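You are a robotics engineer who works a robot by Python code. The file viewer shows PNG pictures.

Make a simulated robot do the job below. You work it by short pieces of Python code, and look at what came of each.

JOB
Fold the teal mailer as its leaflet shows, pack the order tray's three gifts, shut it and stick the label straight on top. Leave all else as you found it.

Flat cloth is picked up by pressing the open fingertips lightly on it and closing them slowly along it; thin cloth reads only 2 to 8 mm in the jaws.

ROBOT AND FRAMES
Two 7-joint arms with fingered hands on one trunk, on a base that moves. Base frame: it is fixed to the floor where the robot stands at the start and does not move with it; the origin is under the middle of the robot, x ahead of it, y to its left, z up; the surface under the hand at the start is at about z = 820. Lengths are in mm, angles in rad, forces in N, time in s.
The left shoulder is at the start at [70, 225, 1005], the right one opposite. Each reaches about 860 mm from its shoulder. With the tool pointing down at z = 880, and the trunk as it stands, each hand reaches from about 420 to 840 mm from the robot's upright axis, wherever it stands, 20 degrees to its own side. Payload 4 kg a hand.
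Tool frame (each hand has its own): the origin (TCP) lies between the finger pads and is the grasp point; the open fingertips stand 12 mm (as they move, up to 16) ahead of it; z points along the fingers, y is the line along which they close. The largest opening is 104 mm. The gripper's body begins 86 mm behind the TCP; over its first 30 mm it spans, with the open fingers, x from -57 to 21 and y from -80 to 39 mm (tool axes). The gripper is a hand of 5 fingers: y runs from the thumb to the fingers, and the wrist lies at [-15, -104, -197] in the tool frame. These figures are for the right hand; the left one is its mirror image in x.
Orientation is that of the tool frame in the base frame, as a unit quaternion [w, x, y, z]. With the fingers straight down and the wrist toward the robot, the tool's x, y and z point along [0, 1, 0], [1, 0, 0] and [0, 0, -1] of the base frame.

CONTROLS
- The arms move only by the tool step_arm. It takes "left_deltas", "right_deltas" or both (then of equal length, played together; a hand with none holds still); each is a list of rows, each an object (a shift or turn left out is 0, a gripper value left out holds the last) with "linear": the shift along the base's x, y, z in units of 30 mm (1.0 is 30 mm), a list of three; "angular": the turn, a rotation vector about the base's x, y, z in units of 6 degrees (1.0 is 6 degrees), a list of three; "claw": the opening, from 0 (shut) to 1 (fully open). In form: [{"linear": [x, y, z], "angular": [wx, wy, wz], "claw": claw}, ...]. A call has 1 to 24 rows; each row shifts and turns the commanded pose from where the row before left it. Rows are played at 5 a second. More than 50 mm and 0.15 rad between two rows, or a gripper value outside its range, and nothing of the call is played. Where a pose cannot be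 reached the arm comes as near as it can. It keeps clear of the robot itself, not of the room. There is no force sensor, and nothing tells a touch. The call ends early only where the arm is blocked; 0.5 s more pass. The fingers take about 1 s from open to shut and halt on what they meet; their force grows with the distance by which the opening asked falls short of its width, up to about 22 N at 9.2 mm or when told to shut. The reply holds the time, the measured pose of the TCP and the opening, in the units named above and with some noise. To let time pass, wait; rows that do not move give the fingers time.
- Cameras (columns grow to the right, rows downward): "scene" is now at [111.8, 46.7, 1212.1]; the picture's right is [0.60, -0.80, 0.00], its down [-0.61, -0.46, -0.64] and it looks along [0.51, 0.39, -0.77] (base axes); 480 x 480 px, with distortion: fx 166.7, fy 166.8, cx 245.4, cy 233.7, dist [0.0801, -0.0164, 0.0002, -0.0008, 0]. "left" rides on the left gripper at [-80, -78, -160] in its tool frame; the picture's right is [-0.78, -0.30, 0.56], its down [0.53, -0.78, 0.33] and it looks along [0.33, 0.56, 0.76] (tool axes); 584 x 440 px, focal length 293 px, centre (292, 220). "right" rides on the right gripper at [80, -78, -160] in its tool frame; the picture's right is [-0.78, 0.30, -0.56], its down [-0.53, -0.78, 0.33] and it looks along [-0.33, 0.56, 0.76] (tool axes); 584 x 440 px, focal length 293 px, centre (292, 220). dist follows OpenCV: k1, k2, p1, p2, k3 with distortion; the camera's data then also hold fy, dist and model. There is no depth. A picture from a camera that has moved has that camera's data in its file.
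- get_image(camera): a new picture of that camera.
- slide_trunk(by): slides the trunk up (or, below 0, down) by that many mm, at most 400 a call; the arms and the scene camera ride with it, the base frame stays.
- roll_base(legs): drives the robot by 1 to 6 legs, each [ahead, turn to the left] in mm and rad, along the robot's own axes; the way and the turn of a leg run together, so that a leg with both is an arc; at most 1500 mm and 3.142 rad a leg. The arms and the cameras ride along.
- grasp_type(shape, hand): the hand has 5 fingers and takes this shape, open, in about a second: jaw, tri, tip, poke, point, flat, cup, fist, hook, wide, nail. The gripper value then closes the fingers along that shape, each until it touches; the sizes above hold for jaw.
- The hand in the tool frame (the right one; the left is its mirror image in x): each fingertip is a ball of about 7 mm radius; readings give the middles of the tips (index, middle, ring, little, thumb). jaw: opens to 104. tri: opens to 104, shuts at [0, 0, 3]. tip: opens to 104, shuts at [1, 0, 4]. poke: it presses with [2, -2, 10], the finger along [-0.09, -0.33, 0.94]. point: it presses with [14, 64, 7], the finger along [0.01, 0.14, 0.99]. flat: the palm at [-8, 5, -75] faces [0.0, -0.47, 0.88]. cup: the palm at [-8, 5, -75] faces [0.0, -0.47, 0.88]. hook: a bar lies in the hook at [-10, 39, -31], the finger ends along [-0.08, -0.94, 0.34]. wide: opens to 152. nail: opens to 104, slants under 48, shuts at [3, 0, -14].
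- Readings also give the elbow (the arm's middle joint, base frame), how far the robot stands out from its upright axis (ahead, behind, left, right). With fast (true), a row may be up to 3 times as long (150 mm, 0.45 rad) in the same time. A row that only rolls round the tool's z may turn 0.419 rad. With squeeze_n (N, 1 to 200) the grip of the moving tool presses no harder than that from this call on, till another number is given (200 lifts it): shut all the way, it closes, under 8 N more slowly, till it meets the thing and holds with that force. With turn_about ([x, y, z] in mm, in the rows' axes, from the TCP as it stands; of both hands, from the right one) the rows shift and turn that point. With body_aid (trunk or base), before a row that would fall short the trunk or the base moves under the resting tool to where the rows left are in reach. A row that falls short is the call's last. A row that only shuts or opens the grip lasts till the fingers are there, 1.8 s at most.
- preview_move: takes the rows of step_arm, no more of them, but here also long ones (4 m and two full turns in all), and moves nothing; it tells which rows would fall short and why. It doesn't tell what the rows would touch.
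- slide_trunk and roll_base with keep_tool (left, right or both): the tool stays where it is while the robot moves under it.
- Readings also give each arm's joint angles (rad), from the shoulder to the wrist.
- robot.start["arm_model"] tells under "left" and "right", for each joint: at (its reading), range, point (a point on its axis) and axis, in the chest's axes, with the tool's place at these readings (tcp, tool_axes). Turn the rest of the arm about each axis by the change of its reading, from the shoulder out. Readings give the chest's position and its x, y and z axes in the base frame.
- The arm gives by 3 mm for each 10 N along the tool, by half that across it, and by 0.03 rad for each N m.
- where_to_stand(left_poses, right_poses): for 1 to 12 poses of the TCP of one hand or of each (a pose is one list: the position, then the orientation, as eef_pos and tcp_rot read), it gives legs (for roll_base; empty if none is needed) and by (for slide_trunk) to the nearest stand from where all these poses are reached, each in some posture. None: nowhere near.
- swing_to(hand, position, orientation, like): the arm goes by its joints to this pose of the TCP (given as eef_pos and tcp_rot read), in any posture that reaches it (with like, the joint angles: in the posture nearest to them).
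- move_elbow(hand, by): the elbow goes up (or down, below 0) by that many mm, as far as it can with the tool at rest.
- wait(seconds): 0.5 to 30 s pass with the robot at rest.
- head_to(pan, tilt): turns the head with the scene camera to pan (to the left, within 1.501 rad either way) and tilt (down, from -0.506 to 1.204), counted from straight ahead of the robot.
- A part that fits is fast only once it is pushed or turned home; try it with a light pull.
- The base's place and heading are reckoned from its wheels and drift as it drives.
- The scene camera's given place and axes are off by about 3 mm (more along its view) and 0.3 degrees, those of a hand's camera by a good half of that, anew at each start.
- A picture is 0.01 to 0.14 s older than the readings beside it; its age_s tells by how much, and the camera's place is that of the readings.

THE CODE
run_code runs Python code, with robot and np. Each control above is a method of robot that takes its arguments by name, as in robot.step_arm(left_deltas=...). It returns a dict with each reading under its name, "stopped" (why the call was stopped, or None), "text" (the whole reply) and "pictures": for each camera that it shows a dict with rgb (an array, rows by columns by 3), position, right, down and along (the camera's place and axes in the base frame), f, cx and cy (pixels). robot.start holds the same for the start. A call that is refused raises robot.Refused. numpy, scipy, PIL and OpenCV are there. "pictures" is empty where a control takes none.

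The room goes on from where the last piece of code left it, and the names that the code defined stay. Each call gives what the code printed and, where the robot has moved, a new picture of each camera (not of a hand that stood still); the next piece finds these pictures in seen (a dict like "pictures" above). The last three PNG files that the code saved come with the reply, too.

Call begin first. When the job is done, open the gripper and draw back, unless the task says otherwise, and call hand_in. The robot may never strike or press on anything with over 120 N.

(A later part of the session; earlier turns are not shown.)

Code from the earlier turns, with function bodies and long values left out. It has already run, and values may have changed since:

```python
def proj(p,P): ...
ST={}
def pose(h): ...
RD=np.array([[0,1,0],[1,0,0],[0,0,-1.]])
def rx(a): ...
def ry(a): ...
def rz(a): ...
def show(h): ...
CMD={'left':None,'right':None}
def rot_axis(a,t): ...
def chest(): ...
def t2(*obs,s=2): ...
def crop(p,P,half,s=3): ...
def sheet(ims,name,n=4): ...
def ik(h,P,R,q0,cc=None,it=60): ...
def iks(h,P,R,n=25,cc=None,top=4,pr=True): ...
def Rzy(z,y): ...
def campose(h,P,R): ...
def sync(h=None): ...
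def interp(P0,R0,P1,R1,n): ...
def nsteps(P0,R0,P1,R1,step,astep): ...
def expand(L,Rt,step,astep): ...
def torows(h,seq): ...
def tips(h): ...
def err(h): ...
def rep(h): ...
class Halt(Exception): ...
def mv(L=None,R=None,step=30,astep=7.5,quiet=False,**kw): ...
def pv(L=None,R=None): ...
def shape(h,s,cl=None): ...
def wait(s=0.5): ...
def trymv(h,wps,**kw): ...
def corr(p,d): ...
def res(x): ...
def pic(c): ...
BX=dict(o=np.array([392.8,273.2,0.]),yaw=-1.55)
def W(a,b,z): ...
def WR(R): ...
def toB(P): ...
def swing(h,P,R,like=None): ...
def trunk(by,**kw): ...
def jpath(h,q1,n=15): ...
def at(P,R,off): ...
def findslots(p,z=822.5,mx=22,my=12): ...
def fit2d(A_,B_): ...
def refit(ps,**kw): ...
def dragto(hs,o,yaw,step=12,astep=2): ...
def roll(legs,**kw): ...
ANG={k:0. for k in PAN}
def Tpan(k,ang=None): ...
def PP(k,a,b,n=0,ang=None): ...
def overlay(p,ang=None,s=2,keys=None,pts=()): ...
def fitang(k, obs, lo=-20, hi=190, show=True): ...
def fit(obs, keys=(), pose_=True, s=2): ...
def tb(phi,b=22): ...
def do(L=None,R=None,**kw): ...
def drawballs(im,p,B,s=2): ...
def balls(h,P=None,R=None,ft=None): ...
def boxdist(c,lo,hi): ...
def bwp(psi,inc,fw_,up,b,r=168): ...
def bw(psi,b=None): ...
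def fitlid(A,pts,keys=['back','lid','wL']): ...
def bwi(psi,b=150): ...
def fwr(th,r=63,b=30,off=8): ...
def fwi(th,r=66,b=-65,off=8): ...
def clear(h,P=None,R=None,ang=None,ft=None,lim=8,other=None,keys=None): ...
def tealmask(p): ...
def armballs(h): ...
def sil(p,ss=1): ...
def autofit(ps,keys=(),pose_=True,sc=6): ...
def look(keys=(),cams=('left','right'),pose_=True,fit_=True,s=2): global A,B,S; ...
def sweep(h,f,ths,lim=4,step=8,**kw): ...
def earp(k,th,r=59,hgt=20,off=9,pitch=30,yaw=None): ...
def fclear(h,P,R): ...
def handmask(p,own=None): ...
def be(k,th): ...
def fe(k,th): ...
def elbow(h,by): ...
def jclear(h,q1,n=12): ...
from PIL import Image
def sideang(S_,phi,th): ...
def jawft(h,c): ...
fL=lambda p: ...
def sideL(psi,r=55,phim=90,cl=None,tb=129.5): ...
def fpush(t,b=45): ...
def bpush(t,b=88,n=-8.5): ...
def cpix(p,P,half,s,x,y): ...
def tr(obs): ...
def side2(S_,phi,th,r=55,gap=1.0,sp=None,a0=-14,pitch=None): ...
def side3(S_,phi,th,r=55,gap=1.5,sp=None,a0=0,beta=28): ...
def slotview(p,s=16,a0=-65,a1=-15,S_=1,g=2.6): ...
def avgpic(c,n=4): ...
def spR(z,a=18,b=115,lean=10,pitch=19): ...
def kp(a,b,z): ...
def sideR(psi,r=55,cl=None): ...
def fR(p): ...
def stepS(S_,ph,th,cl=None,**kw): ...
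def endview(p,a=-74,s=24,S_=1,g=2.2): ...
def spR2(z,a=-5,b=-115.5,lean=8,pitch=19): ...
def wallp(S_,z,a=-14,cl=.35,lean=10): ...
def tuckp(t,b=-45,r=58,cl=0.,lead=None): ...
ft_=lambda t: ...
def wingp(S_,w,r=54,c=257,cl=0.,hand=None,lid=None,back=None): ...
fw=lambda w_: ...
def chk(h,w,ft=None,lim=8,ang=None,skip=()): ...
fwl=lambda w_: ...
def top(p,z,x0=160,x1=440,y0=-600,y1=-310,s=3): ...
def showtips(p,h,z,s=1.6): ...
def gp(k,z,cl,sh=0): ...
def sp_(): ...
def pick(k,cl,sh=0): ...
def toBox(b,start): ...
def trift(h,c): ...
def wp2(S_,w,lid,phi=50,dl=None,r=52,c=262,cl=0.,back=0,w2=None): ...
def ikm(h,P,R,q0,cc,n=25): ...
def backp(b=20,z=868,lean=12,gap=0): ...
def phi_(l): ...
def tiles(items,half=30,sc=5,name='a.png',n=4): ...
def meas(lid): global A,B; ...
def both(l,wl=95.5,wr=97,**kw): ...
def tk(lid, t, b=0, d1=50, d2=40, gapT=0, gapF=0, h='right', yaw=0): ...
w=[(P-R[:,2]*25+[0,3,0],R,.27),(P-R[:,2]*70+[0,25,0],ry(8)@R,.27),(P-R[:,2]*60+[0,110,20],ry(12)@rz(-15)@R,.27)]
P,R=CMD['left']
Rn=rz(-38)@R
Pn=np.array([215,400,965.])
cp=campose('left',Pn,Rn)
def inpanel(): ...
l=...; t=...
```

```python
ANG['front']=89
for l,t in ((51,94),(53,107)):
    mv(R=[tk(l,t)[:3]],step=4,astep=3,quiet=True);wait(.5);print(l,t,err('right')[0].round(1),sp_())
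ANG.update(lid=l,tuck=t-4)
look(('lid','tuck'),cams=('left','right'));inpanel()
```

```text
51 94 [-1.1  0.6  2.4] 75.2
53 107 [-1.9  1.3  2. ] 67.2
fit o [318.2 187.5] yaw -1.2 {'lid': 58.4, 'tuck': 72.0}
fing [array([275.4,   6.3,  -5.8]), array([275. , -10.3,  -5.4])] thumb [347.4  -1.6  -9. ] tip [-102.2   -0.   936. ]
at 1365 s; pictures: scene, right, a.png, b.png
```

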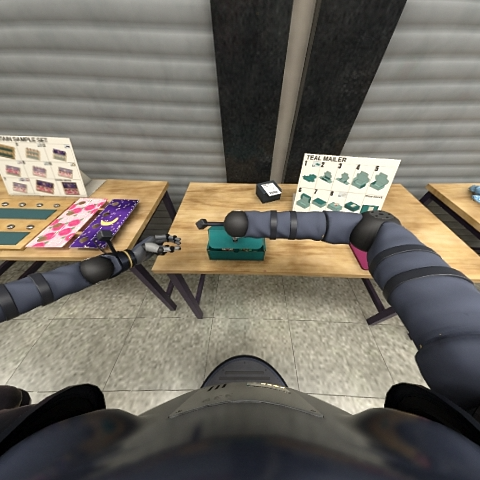

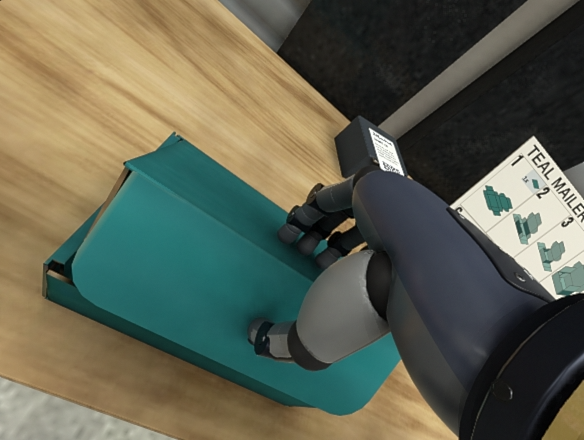

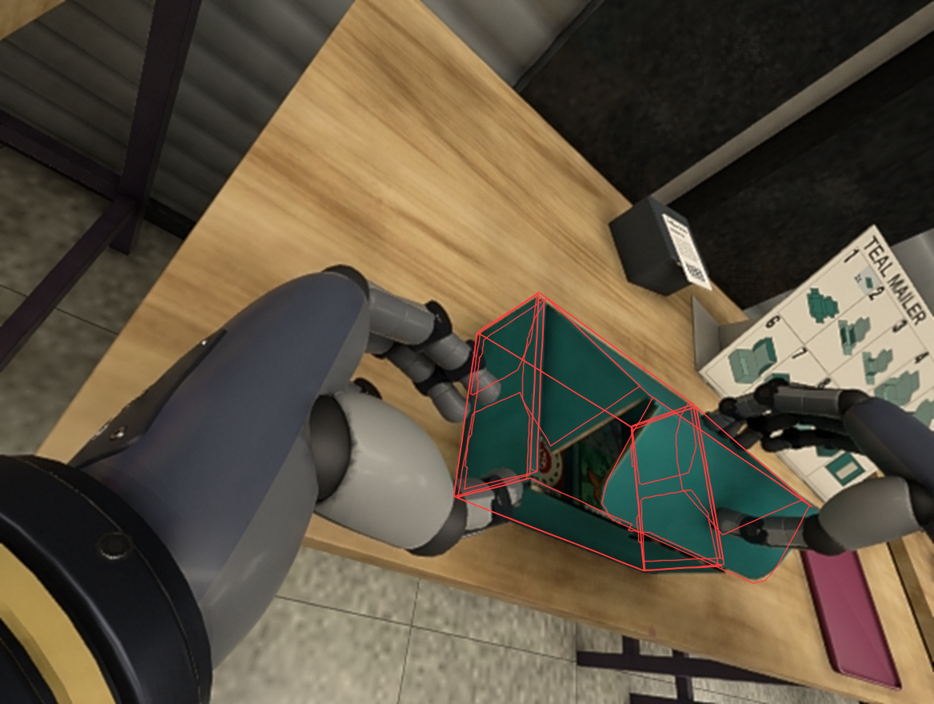

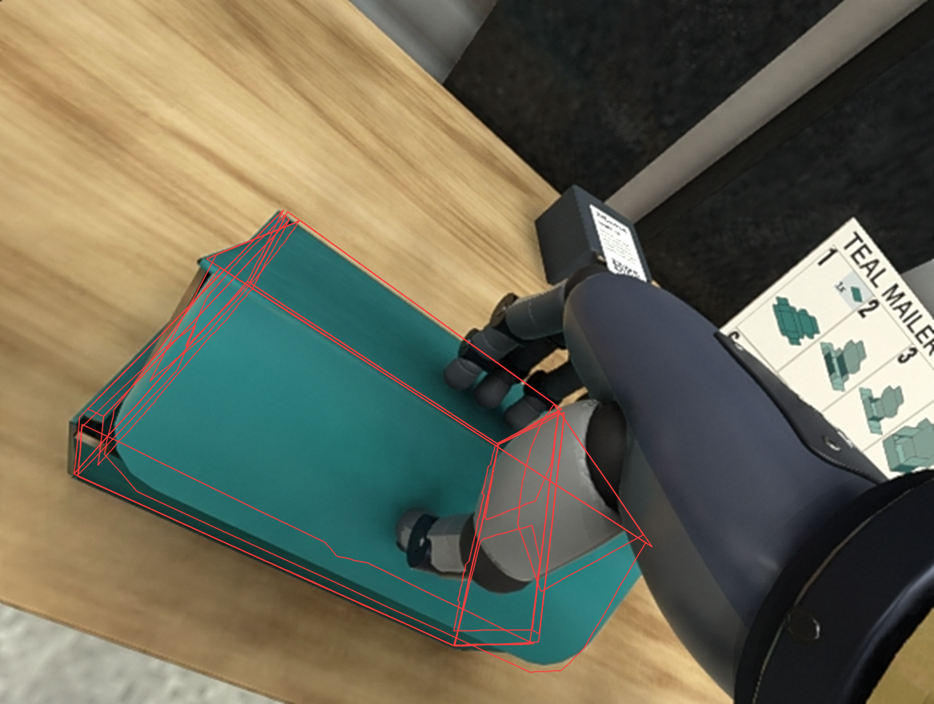

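```python
P,R=CMD['right']
Rl,tl=Tpan('lid');up=-Rl[:,2]
l_=ANG['lid']
Pn,Rn,cl,a=tk(l_,62,d1=30,d2=42,gapT=4,gapF=0)
mv(R=[(Pn,Rn,cl)],step=4,astep=3,quiet=True);wait(.5)
ANG['tuck']=62;look(('lid','tuck'),cams=('left','right'));inpanel()
mv(R=[(Pn+up*9,Rn,cl)],step=3,quiet=True);wait(2)
look(('lid','tuck'),cams=('left','right'));inpanel()
```

```text
fit o [312.8 187.1] yaw -0.7 {'lid': 55.6, 'tuck': 62.7}
fing [array([267.6,   9.2,  -5.7]), array([270.5,  -8.8,  -6. ])] thumb [349.    3.3  -5. ] tip [-106.   -0.  955.]
fit o [315.2 186.1] yaw -0.2 {'lid': 53.4, 'tuck': 60.6}
fing [array([272.2,  10.2,  -9.9]), array([275.1,  -7.7, -10.1])] thumb [348.9   4.8  -6.7] tip [-104.8   -0.   964.4]
at 1370 s; pictures: scene, right, a.png, b.png
```

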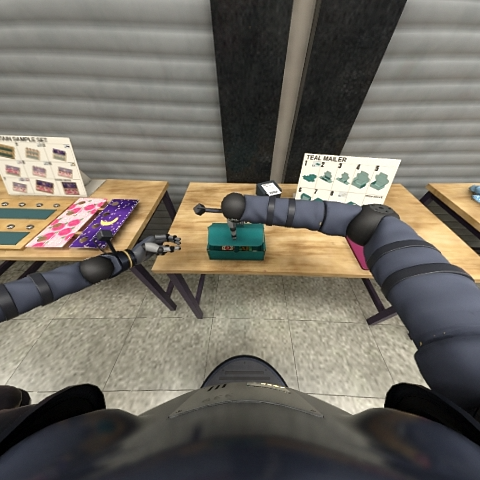

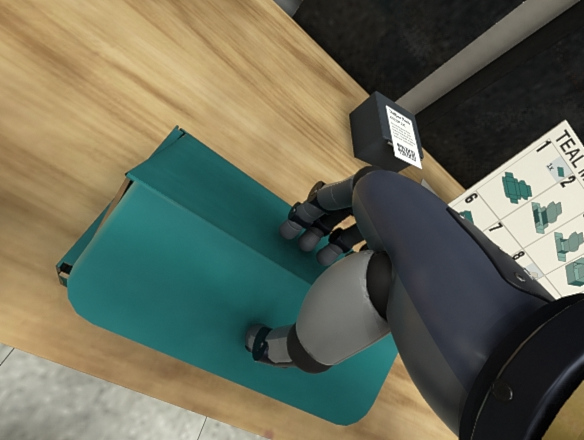

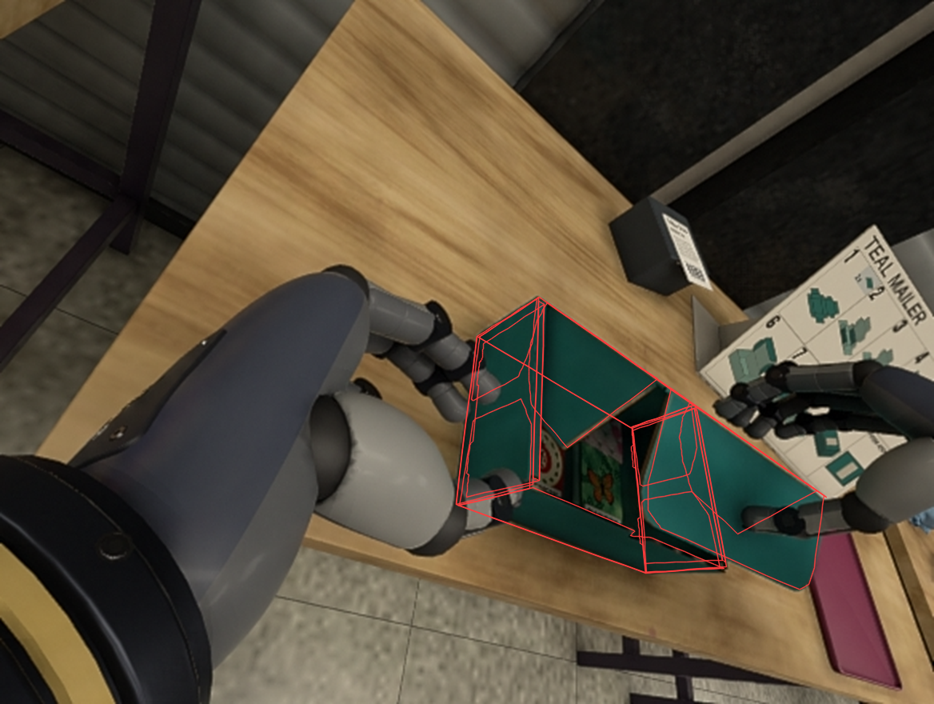

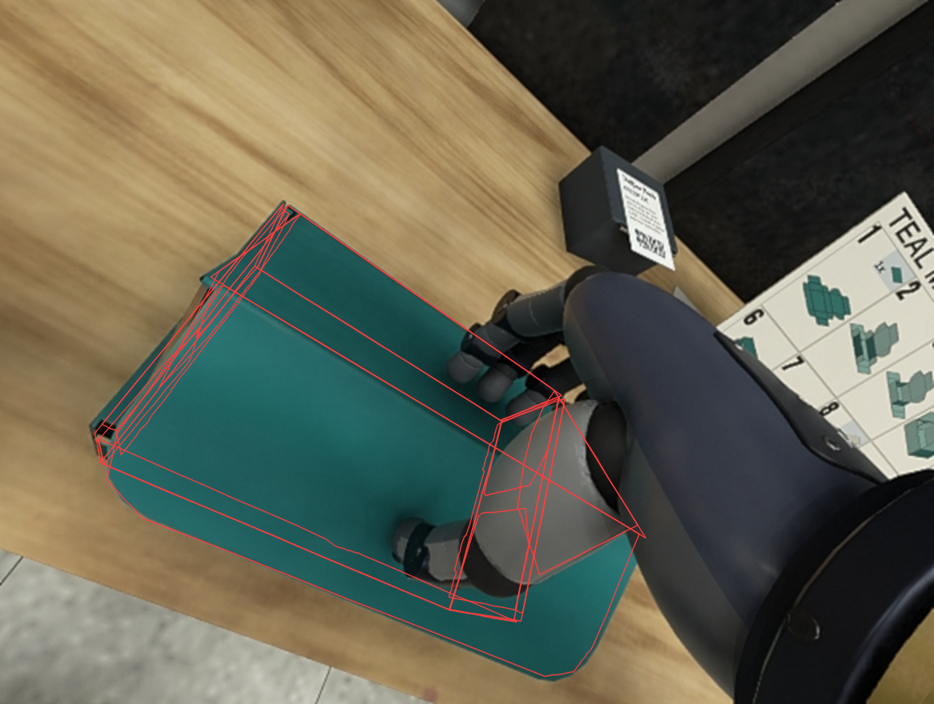

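```python
P,R=CMD['right']
mv(R=[(P+[0,0,10],R,cl)],step=3,quiet=True);wait(2)
look(('lid','tuck'),cams=('left','right'));inpanel()
wait(4)
look(('lid','tuck'),cams=('left','right'));inpanel()
```

```text
fit o [312.7 187.3] yaw -0.8 {'lid': 50.2, 'tuck': 59.3}
fing [array([275.4,   7.9, -11. ]), array([279.1,  -9. , -11.1])] thumb [351.    2.6  -6.1] tip [-101.2    0.   976.4]
fit o [314.9 185.7] yaw -0.7 {'lid': 50.4, 'tuck': 60.7}
fing [array([278.2,   7.6, -10.3]), array([281.9,  -9.2, -10.3])] thumb [351.1   2.4 -10.5] tip [-101.   -0.  974.]
at 1377 s; pictures: scene, right, a.png, b.png
```

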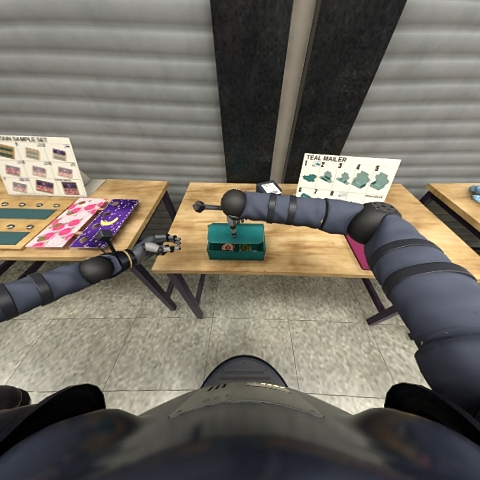

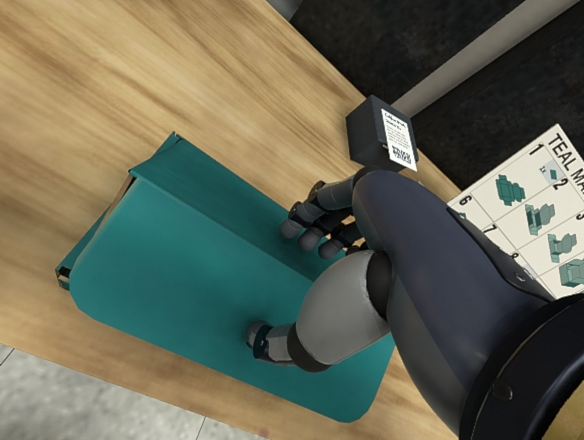

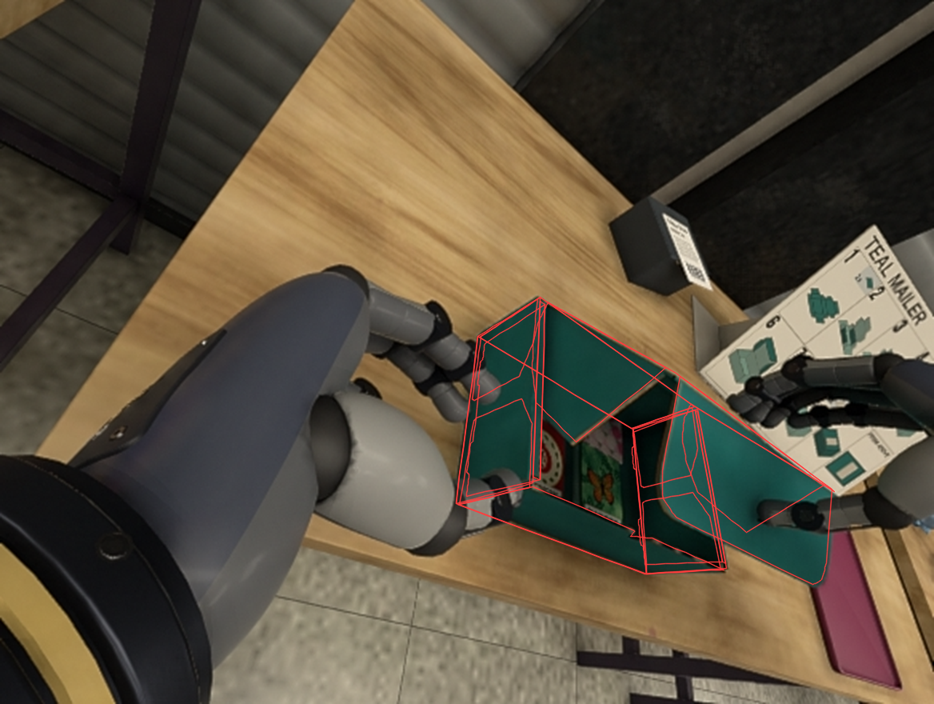

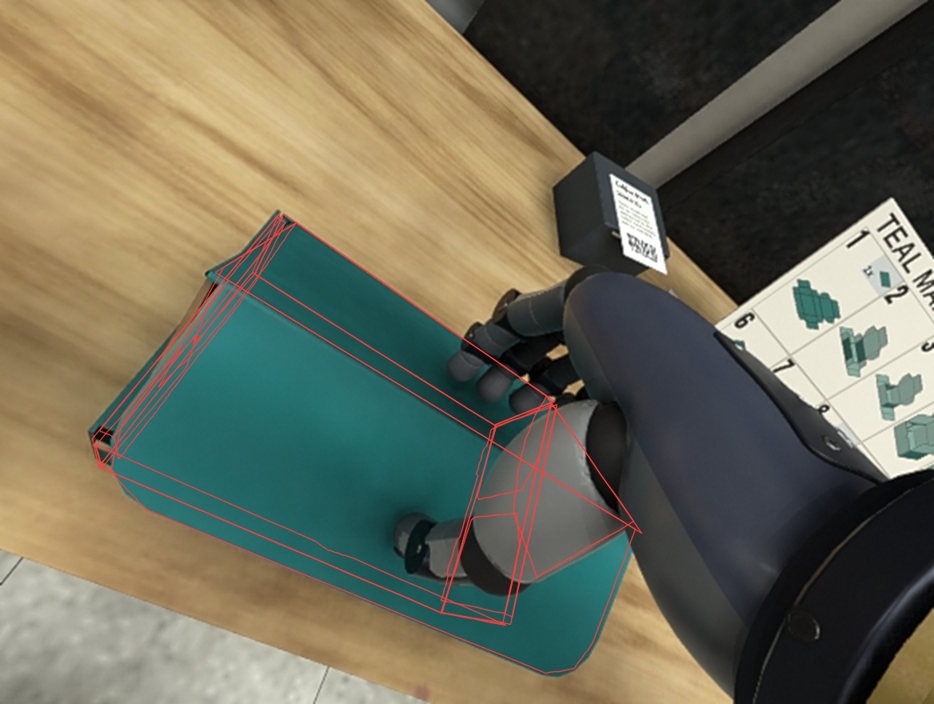

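```python
pr0=pose('right')[0].copy()
roll([[105,0.0]],keep_tool='both');print(pose('right')[0]-pr0);show('left');show('right');print(ST['chest position'])
look(('lid','tuck'),cams=('left','right'));inpanel()
```

```text
base [-193.3, 148.7, -0.003]
[-1.2  1.5  0.9]
left P [212.9 400.7 964. ] y [ 0.92  0.3  -0.26] z [ 0.22 -0.93 -0.3 ] w 25.9 q [-0.8   1.36  0.09  2.14  0.6   0.09  1.98] el [-162.1, 698.8, 1191.3]
right P [271.2 189.8 993.7] y [ 1.   -0.02  0.  ] z [ 0. -0. -1.] w 56.9 q [ 1.36  0.24 -1.57  1.96  0.72 -1.7   1.68] el [194.2, -132.1, 1184.7]
[-195.3, 151.5, 1252.6]
fit o [312.9 187.3] yaw -0.7 {'lid': 50.8, 'tuck': 59.6}
fing [array([280.3,   8. , -13.1]), array([281.8,  -9.3, -12.4])] thumb [349.3   2.1 -11. ] tip [-102.    -0.   974.1]
at 1381 s; pictures: scene, a.png, b.png
```

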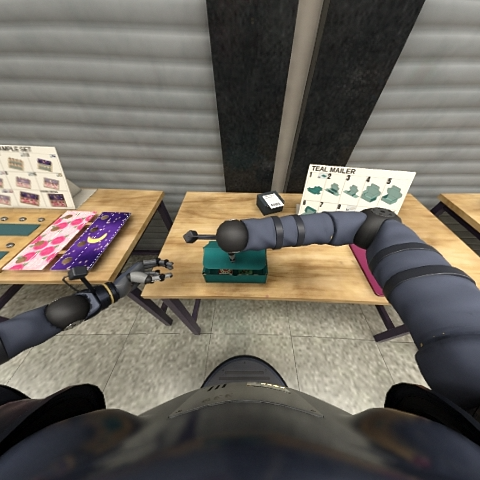

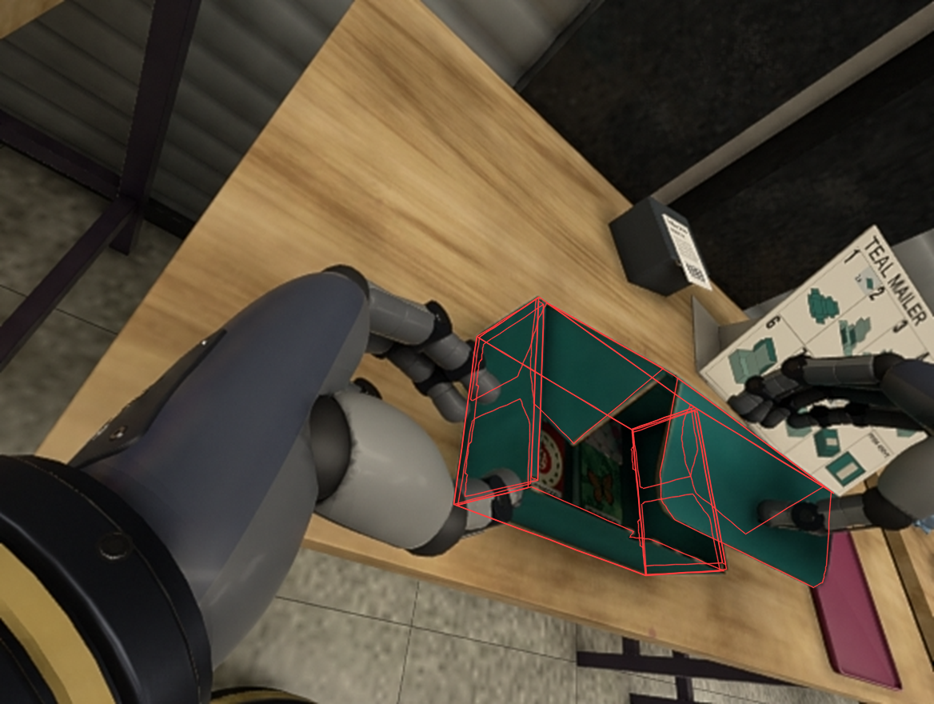

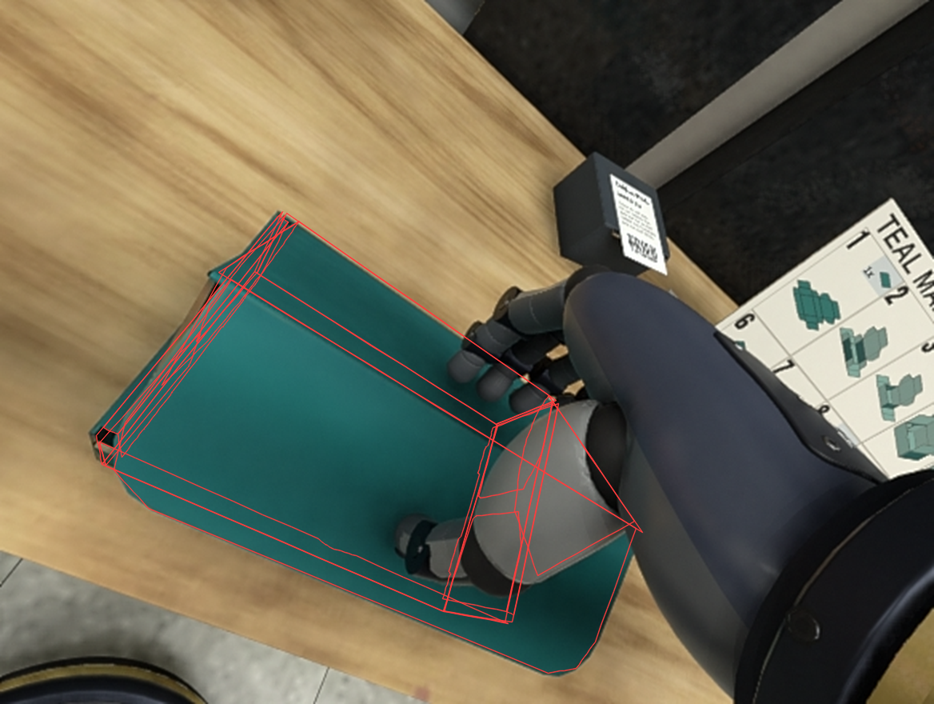

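```python
BX['o']=np.array([313.5,186.8,0]);BX['yaw']=-.7
def backp(a=95,b=12,z=864,lean=8,cl=.6,yaw=4.): return W(a,b,z),WR(ry(lean)@rz(-90+yaw)@RD),cl
cc=chest()
for yaw in (4,-4):
    P,R,cl_=backp(yaw=yaw);print(yaw,R[:,2].round(2),clear('left',P,R,ft=jawft('left',.6),lim=14,other=balls('right')))
P,R,cl_=backp(yaw=-4)
iks('left',P,R,n=30,top=5)
Pt=np.array([400,430,960.]);sol=iks('left',Pt,R,n=30,top=6)
```

```text
4 [-0.14  0.   -0.99] [(1, 'tIP', 'back'), (3, 'dip0', 'back'), (4, 'mp0', 'back'), (4, 'thumb', 'back'), (4, 'tip0', 'back'), (5, 'mp0', 'lid'), (5, 'pip0', 'back')]
-4 [-0.14  0.   -0.99] [(-4, 'dip0', 'back'), (-3, 'mp0', 'back'), (-2, 'mp0', 'lid'), (-2, 'tip0', 'back'), (0, 'pip0', 'back'), (0, 'pip0', 'lid'), (8, 'dip0', 'lid')]
  m 0.58 [ 1.2   0.18 -1.42  0.63 -1.16  1.26  1.79] el [ 182.  415. 1137.]
  m 0.53 [ 1.07  0.13 -0.95  0.62  1.53 -1.4  -1.32] el [ 170.  401. 1105.]
  m 0.52 [ 1.07  0.12 -0.94  0.62  1.51 -1.41 -1.32] el [ 169.  400. 1104.]
  m 0.5 [ 1.04  0.1  -0.82  0.62  1.4  -1.45 -1.33] el [ 166.  394. 1097.]
  m 0.49 [ 1.02  0.08 -0.74  0.63  1.33 -1.47 -1.33] el [ 164.  390. 1094.]
  m 0.55 [ 1.57  0.62 -2.02  0.8  -0.58  1.4   1.5 ] el [ 154.  553. 1243.]
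  m 0.34 [ 1.19  0.6  -1.02  0.8   1.78 -1.67 -1.46] el [ 140.  549. 1158.]
  m 0.3 [ 1.16  0.58 -0.92  0.8   1.7  -1.71 -1.45] el [ 140.  544. 1150.]
  m 0.3 [ 1.15  0.58 -0.9   0.8   1.69 -1.71 -1.45] el [ 140.  544. 1149.]
  m 0.25 [ 1.11  0.55 -0.76  0.8   1.58 -1.76 -1.45] el [ 140.  536. 1137.]
  m 0.22 [ 1.09  0.53 -0.7   0.8   1.52 -1.79 -1.45] el [ 141.  532. 1133.]
at 1381 s; pictures: none, as the robot has not moved
```

```python
P0,R0=CMD['left']
do(L=[(P0+[50,50,50],R0,.27)],step=20);shape('left','jaw',.6)
P,R,cl_=backp(yaw=5)
Pt=np.array([390,440,990.])
for q0 in ([1.3,0.62,-1.6,0.8,-0.9,1.45,1.55],[1.3,0.6,-1.3,0.8,2.0,-1.55,-1.5]):
    q1,e,el=ik('left',Pt,R,np.array(q0),cc);print(q1.round(2),round(e,3),jpath('left',q1),jclear('left',q1,24))
print(ST['left_joint angles'])
```

```text
PV ['every row is in reach']
L [ 262.3  450.8 1012.6] err [-0.6  0.1 -1.4] [0. 0. 0.] w 25.9 t 1382.6
[ 1.46  0.79 -1.6   1.01 -0.93  1.39  1.82] 0.0 (93, array([262., 387., 926.]), array([ 390.,  493., 1014.])) []
[ 1.31  0.77 -1.29  1.01  2.01 -1.49 -1.26] 0.001 (252, array([262., 440., 822.]), array([ 390.,  659., 1014.])) [(-8, 'tip0', 'table'), (-7, 'dip3', 'curtain'), (-6, 'tip3', 'curtain')]
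[-1.18, 1.468, 0.641, 2.023, -0.068, 0.206, 2.857]
at 1385 s; pictures: scene, left
```

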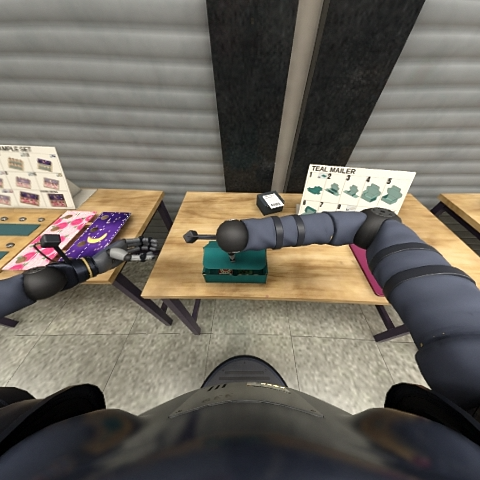

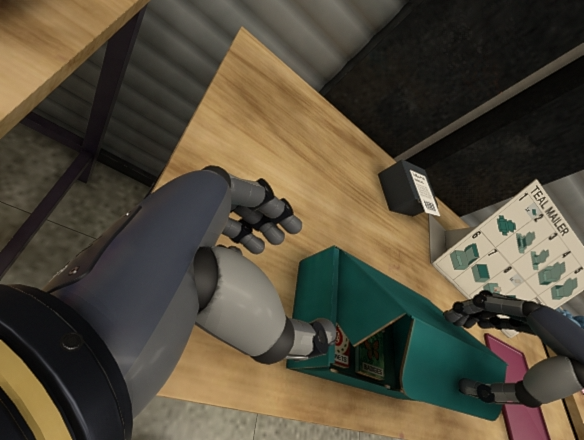

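```python
Pt=np.array([390,470,1005.])
q1,e,el=ik('left',Pt,R,np.array([1.46,.79,-1.6,1.01,-.93,1.39,1.82]),cc);print(q1.round(2),jpath('left',q1),jclear('left',q1,24))
swing('left',Pt,R,q1)
wb=[(W(112,190,930),R,.6),backp(a=112,b=60,z=900,yaw=5),backp(a=108,b=12,z=864,yaw=5)]
seq=expand(wb,None,15,7)['left'];o=[]
for s_ in seq: o+=clear('left',s_[0],s_[1],ft=jawft('left',.6),lim=25,other=balls('right'))[:1]
print(sorted(o)[:5]);pv(L=wb+[backp(a=93,yaw=5)])
```

```text
[ 1.48  0.81 -1.59  0.95 -0.92  1.47  1.77] (93, array([262., 411., 930.]), array([ 390.,  497., 1014.])) []
L [ 389.4  470.3 1005.1] err [-0.6  0.3  0.1] [-0.2  0.1  0.1] w 62.1 t 1390.8
left P [ 389.4  470.3 1005.1] y [ 0.08 -1.   -0.01] z [-0.14 -0.   -0.99] w 62.1 q [ 1.45  0.81 -1.52  0.95 -0.96  1.48  1.78] el [116.2, 602.2, 1225.9]
[(13, 'tIP', 'back'), (14, 'tIP', 'back'), (14, 'tIP', 'back'), (16, 'tIP', 'back'), (18, 'thumb', 'back')]
PV ['every row is in reach']
at 1391 s; pictures: scene, left
```

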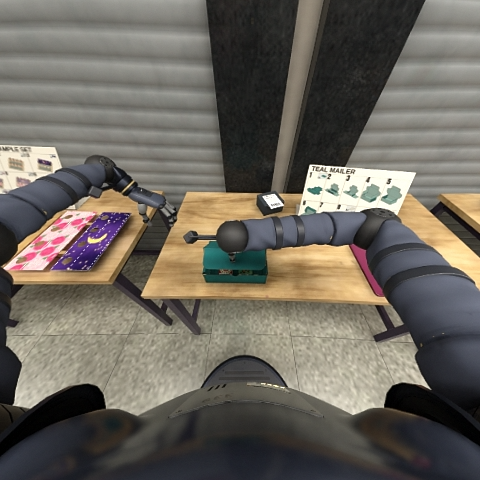

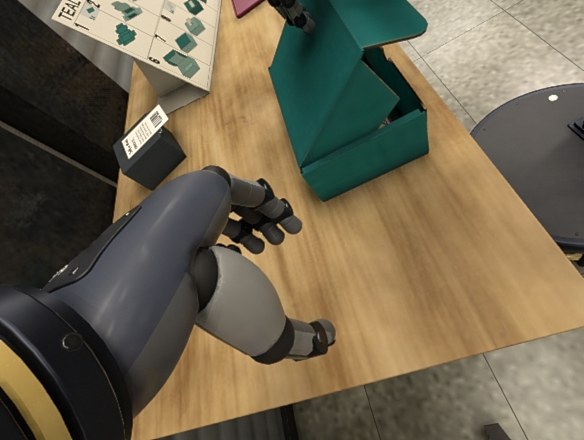

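```python
look(('lid','tuck'),cams=('left','right'));inpanel()
mv(L=[(W(112,190,930),R,.6),backp(a=112,b=60,z=900,yaw=5),backp(a=108,b=12,z=864,yaw=5)],step=18)
mv(L=[backp(a=97,yaw=5)],step=4);wait(.5);print(clear('left',lim=8))
look(fit_=False)
```

```text
fit o [309.2 186.9] yaw -1.6 {'lid': 49.7, 'tuck': 64.0}
fing [array([277.6,   8.3, -13.1]), array([278.9,  -9. , -12.5])] thumb [348.5   1.1 -10.5] tip [-98.7  -0.  972.3]
L [417.5 195.5 863.6] err [ 0.  -0.4 -0.4] [-0.  -0.2 -0.1] w 62.1 t 1395.3
L [405.6 195.6 864.2] err [-0.9 -0.6  0.2] [-0.1 -0.3 -0.2] w 62.1 t 1396.3
[(1, 'tIP', 'back'), (3, 'thumb', 'back'), (4, 'dip0', 'back'), (5, 'mp0', 'back'), (5, 'tip0', 'back'), (6, 'mp0', 'lid'), (6, 'pip0', 'back')]
at 1397 s; pictures: scene, left, a.png, b.png
```

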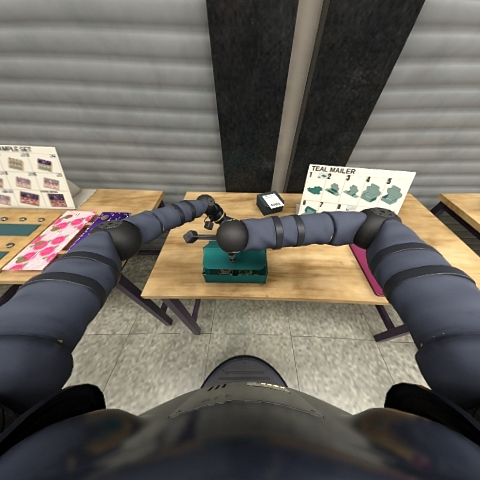

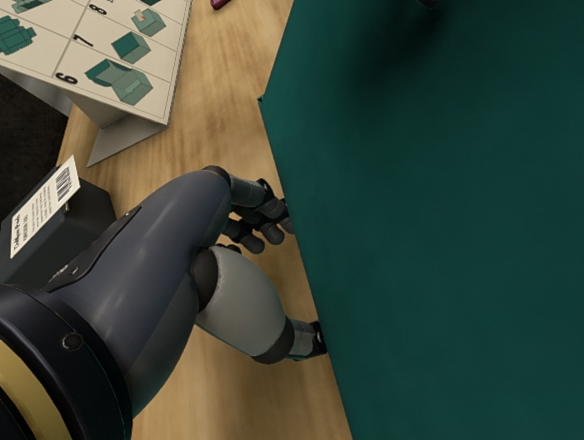

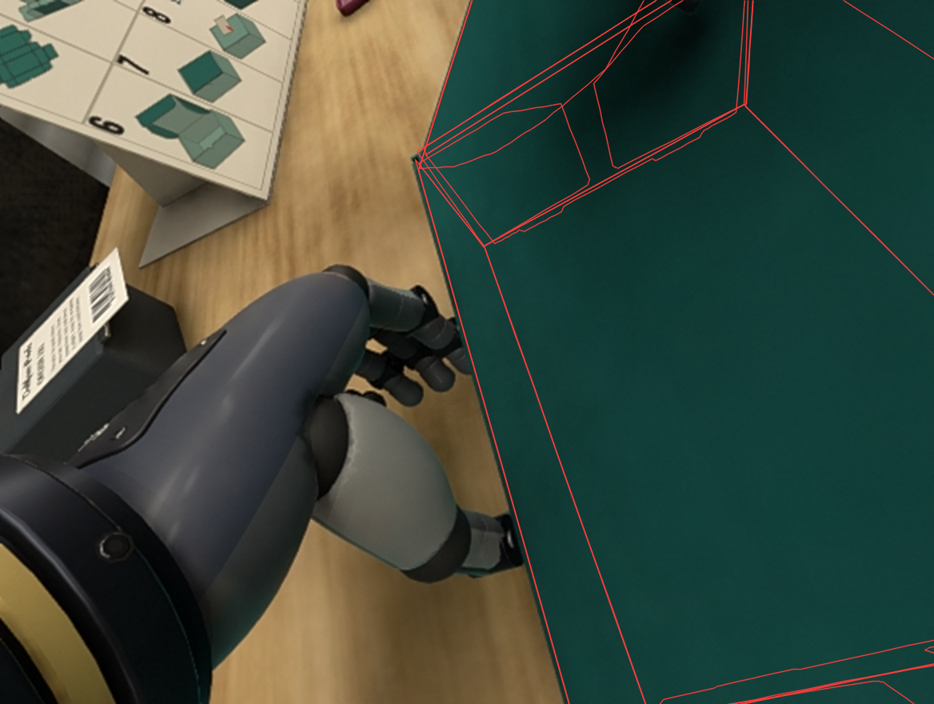

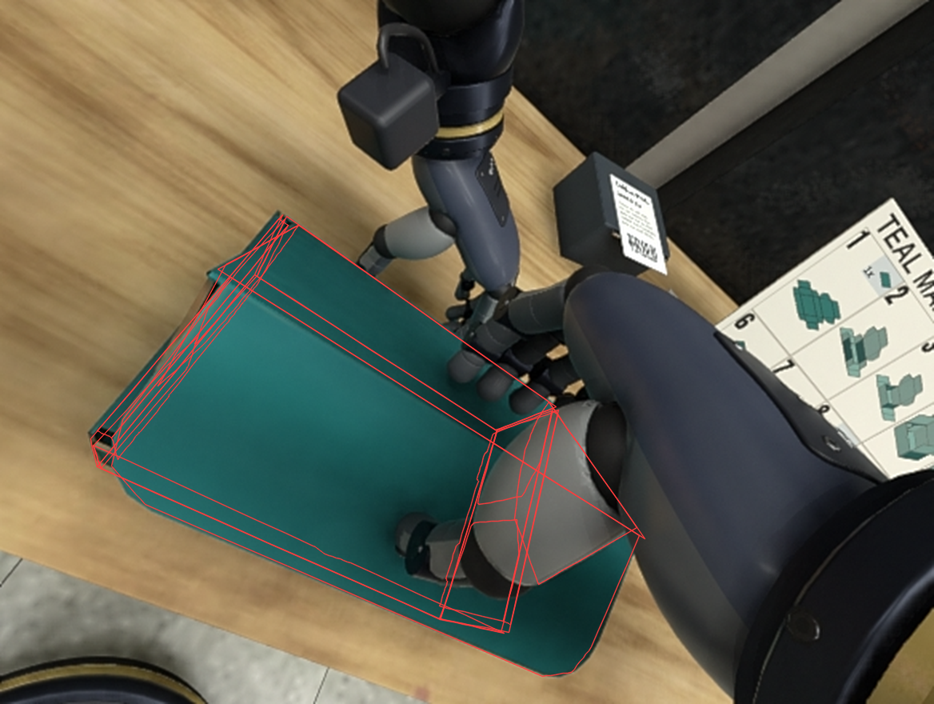

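```python
BX['o']=np.array([312.5,186.8,0]);BX['yaw']=-1.2;ANG.update(lid=50.5,tuck=61)
w=[tk(50.5,62,d1=45,gapT=2,gapF=1)[:3]]+[tk(l,t,d1=45,gapF=-1.5)[:3] for l,t in ((51,78),(52,94),(53,108),(60,108),(66,106))]
pv(R=w)
for x in w[:3]:
    mv(R=[x],step=4,astep=3,quiet=True);wait(.5);print(err('right')[0].round(1),err('left')[0].round(1),sp_())
ANG.update(lid=52,tuck=88)
look(('lid','tuck'),cams=('left','right'));inpanel()
```

```text
PV ['every row is in reach']
[ 0.9 -0.1  0.2] [-0.9 -0.3  0. ] 83.8
[-0.6  0.2 -0.3] [-0.9 -0.4  0. ] 78.0
[ 0.  -0.7  0.9] [-1.  -0.3  0.2] 72.8
fit o [316.8 188.4] yaw -1.2 {'lid': 55.0, 'tuck': 80.7}
fing [array([262.4,   4. , -11.6]), array([262.7, -13.5, -11.7])] thumb [340.3  -2.9  -9.3] tip [-92.7   0.  937.8]
at 1402 s; pictures: scene, right, a.png, b.png
```

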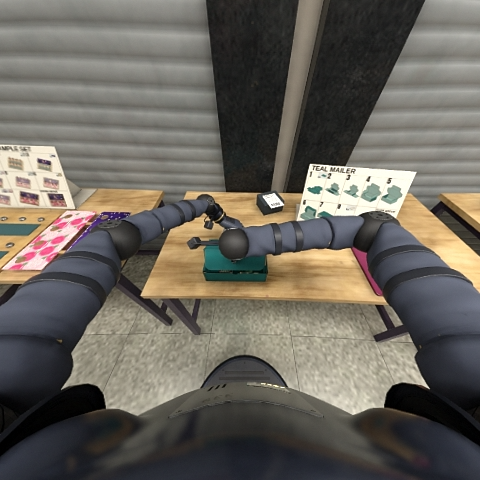

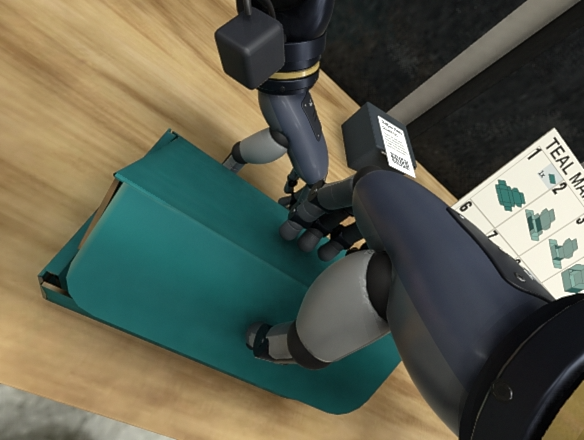

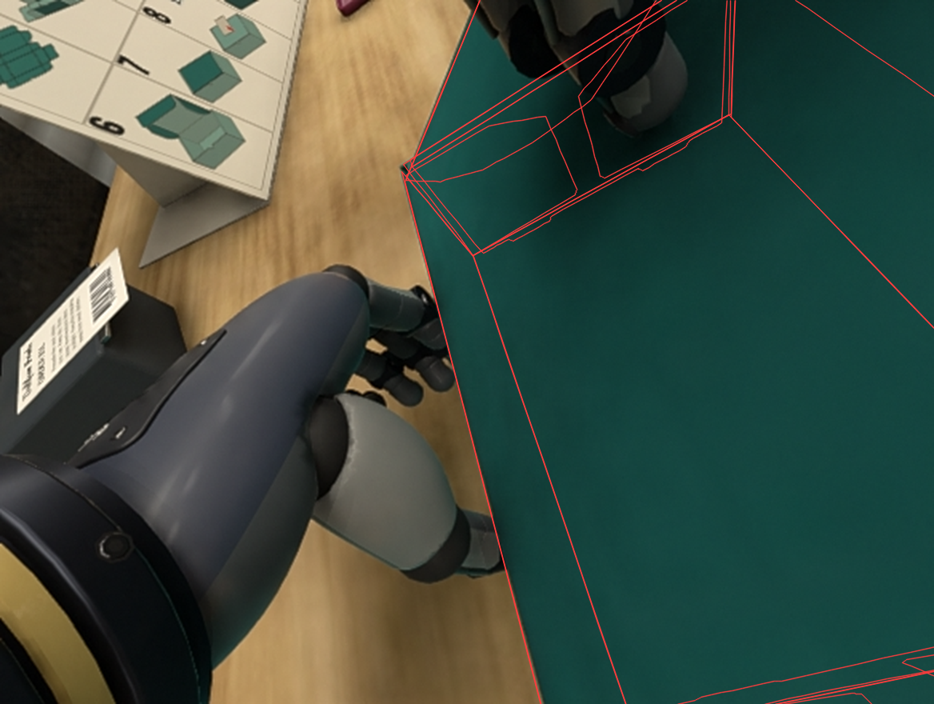

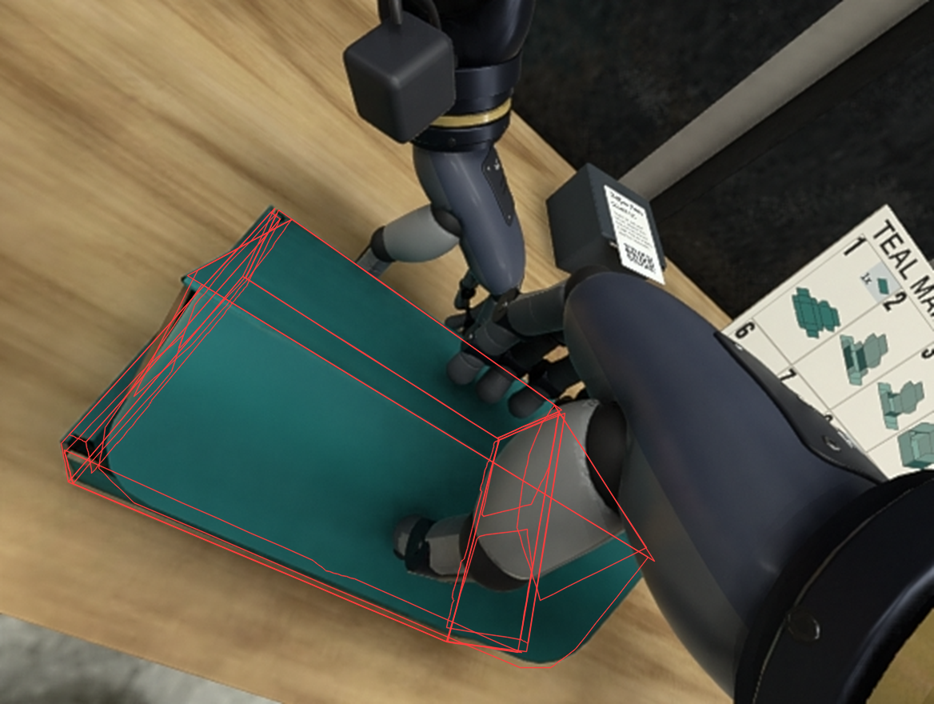

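```python
for l,t in ((54,95),(54,106)):
    mv(R=[tk(l,t,d1=42,d2=37,gapF=1)[:3]],step=4,astep=3,quiet=True);wait(.5);print(err('right')[0].round(1),err('left')[0].round(1),sp_())
ANG.update(lid=55,tuck=100)
look(('lid','tuck'),cams=('left','right'));inpanel()
```

```text
[-0.9  0.2  1. ] [-0.8 -0.6  0.4] 69.8
[-2.2 -0.1  3. ] [-0.7 -0.4  0.2] 65.3
fit o [320.7 187. ] yaw -1.8 {'lid': 56.4, 'tuck': 94.2}
fing [array([267.4,   6.8, -12.9]), array([268.4, -10. , -13.3])] thumb [337.   -0.4 -11.8] tip [-80.4  -0.  922.8]
at 1405 s; pictures: scene, right, a.png, b.png
```

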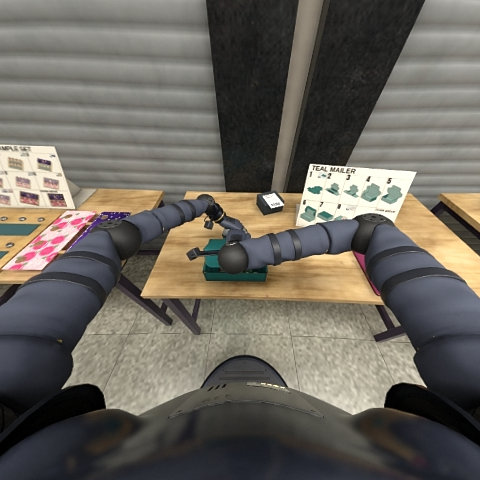

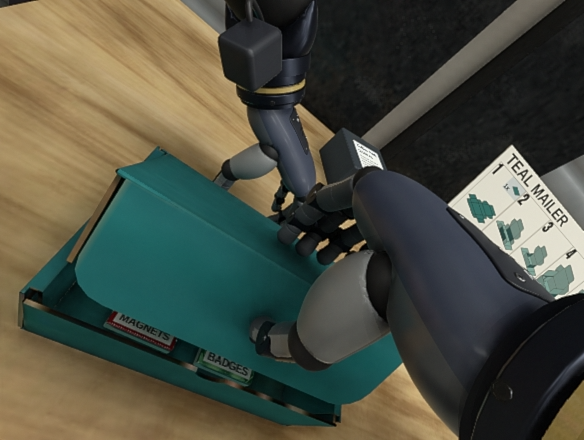

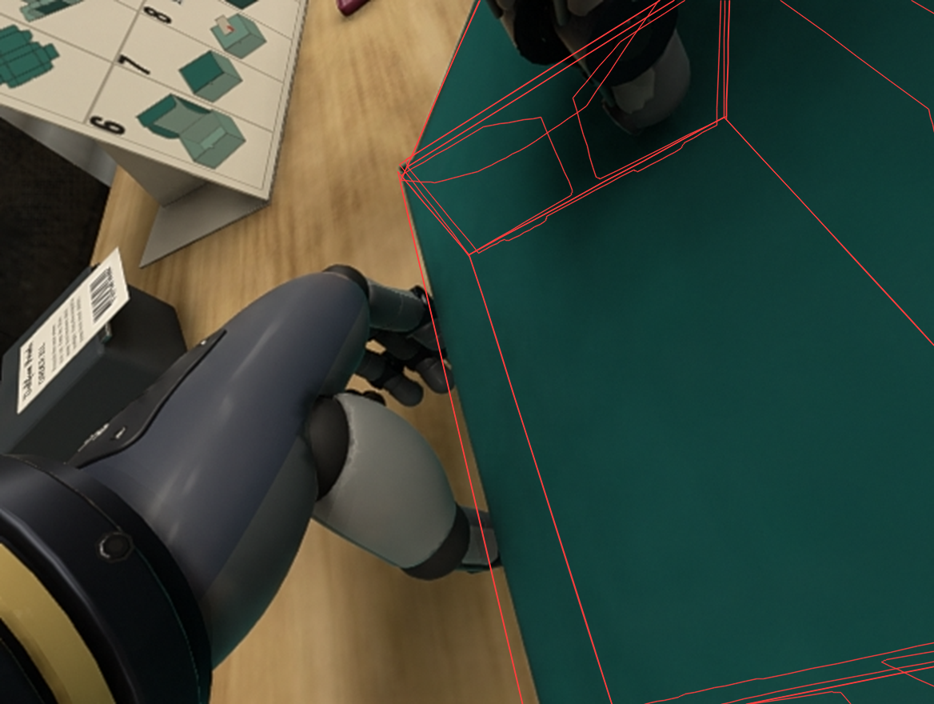

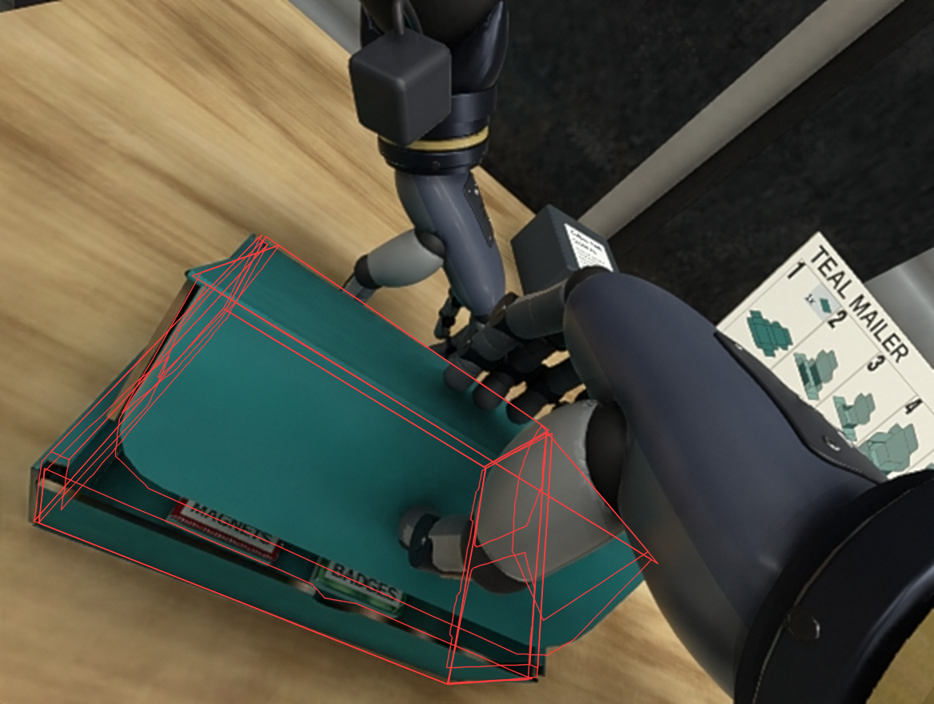

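```python
BX['o']=np.array([318.,187.5,0]);BX['yaw']=-1.2
def about(h,dth,dp=(0,0,0)):
    P,R=CMD[h];H=PP('lid',155,0);ax=WR(np.eye(3))[:,1];Q=rot_axis(-ax,np.radians(dth));return H+Q@(P-H)+WR(np.eye(3))@np.array(dp,float),Q@R
print(about('right',4.5)[0]-CMD['right'][0])
mv(R=[about('right',4.5)],step=3,astep=2,quiet=True);wait(.5);print(err('right')[0].round(1),err('left')[0].round(1),sp_())
ANG.update(lid=60.5,tuck=98)
def big(p,box,sc,name,ov=False,g=.6):
    im=overlay(p,s=sc) if ov else Image.fromarray(p['rgb']).resize((p['rgb'].shape[1]*sc,p['rgb'].shape[0]*sc),Image.BICUBIC)
    im=im.crop([x*sc for x in box]);Image.fromarray((255*(np.array(im)/255.)**g).astype(np.uint8)).save(name)
B=avgpic('right',3);A=pic('left');big(B,(0,120,380,440),3,'a.png');big(B,(0,120,380,440),3,'b.png',True);inpanel()
```

```text
[-5.19196432  0.10875615 -8.92126056]
[-1.2  0.8  1.1] [-0.7 -0.5  0.2] 61.6
fing [array([263.3,   7.3, -12.8]), array([264.5,  -9.5, -13.1])] thumb [335.4   2.   -6.4] tip [-77.3  -0.  909.1]
at 1406 s; pictures: scene, right, a.png, b.png
```

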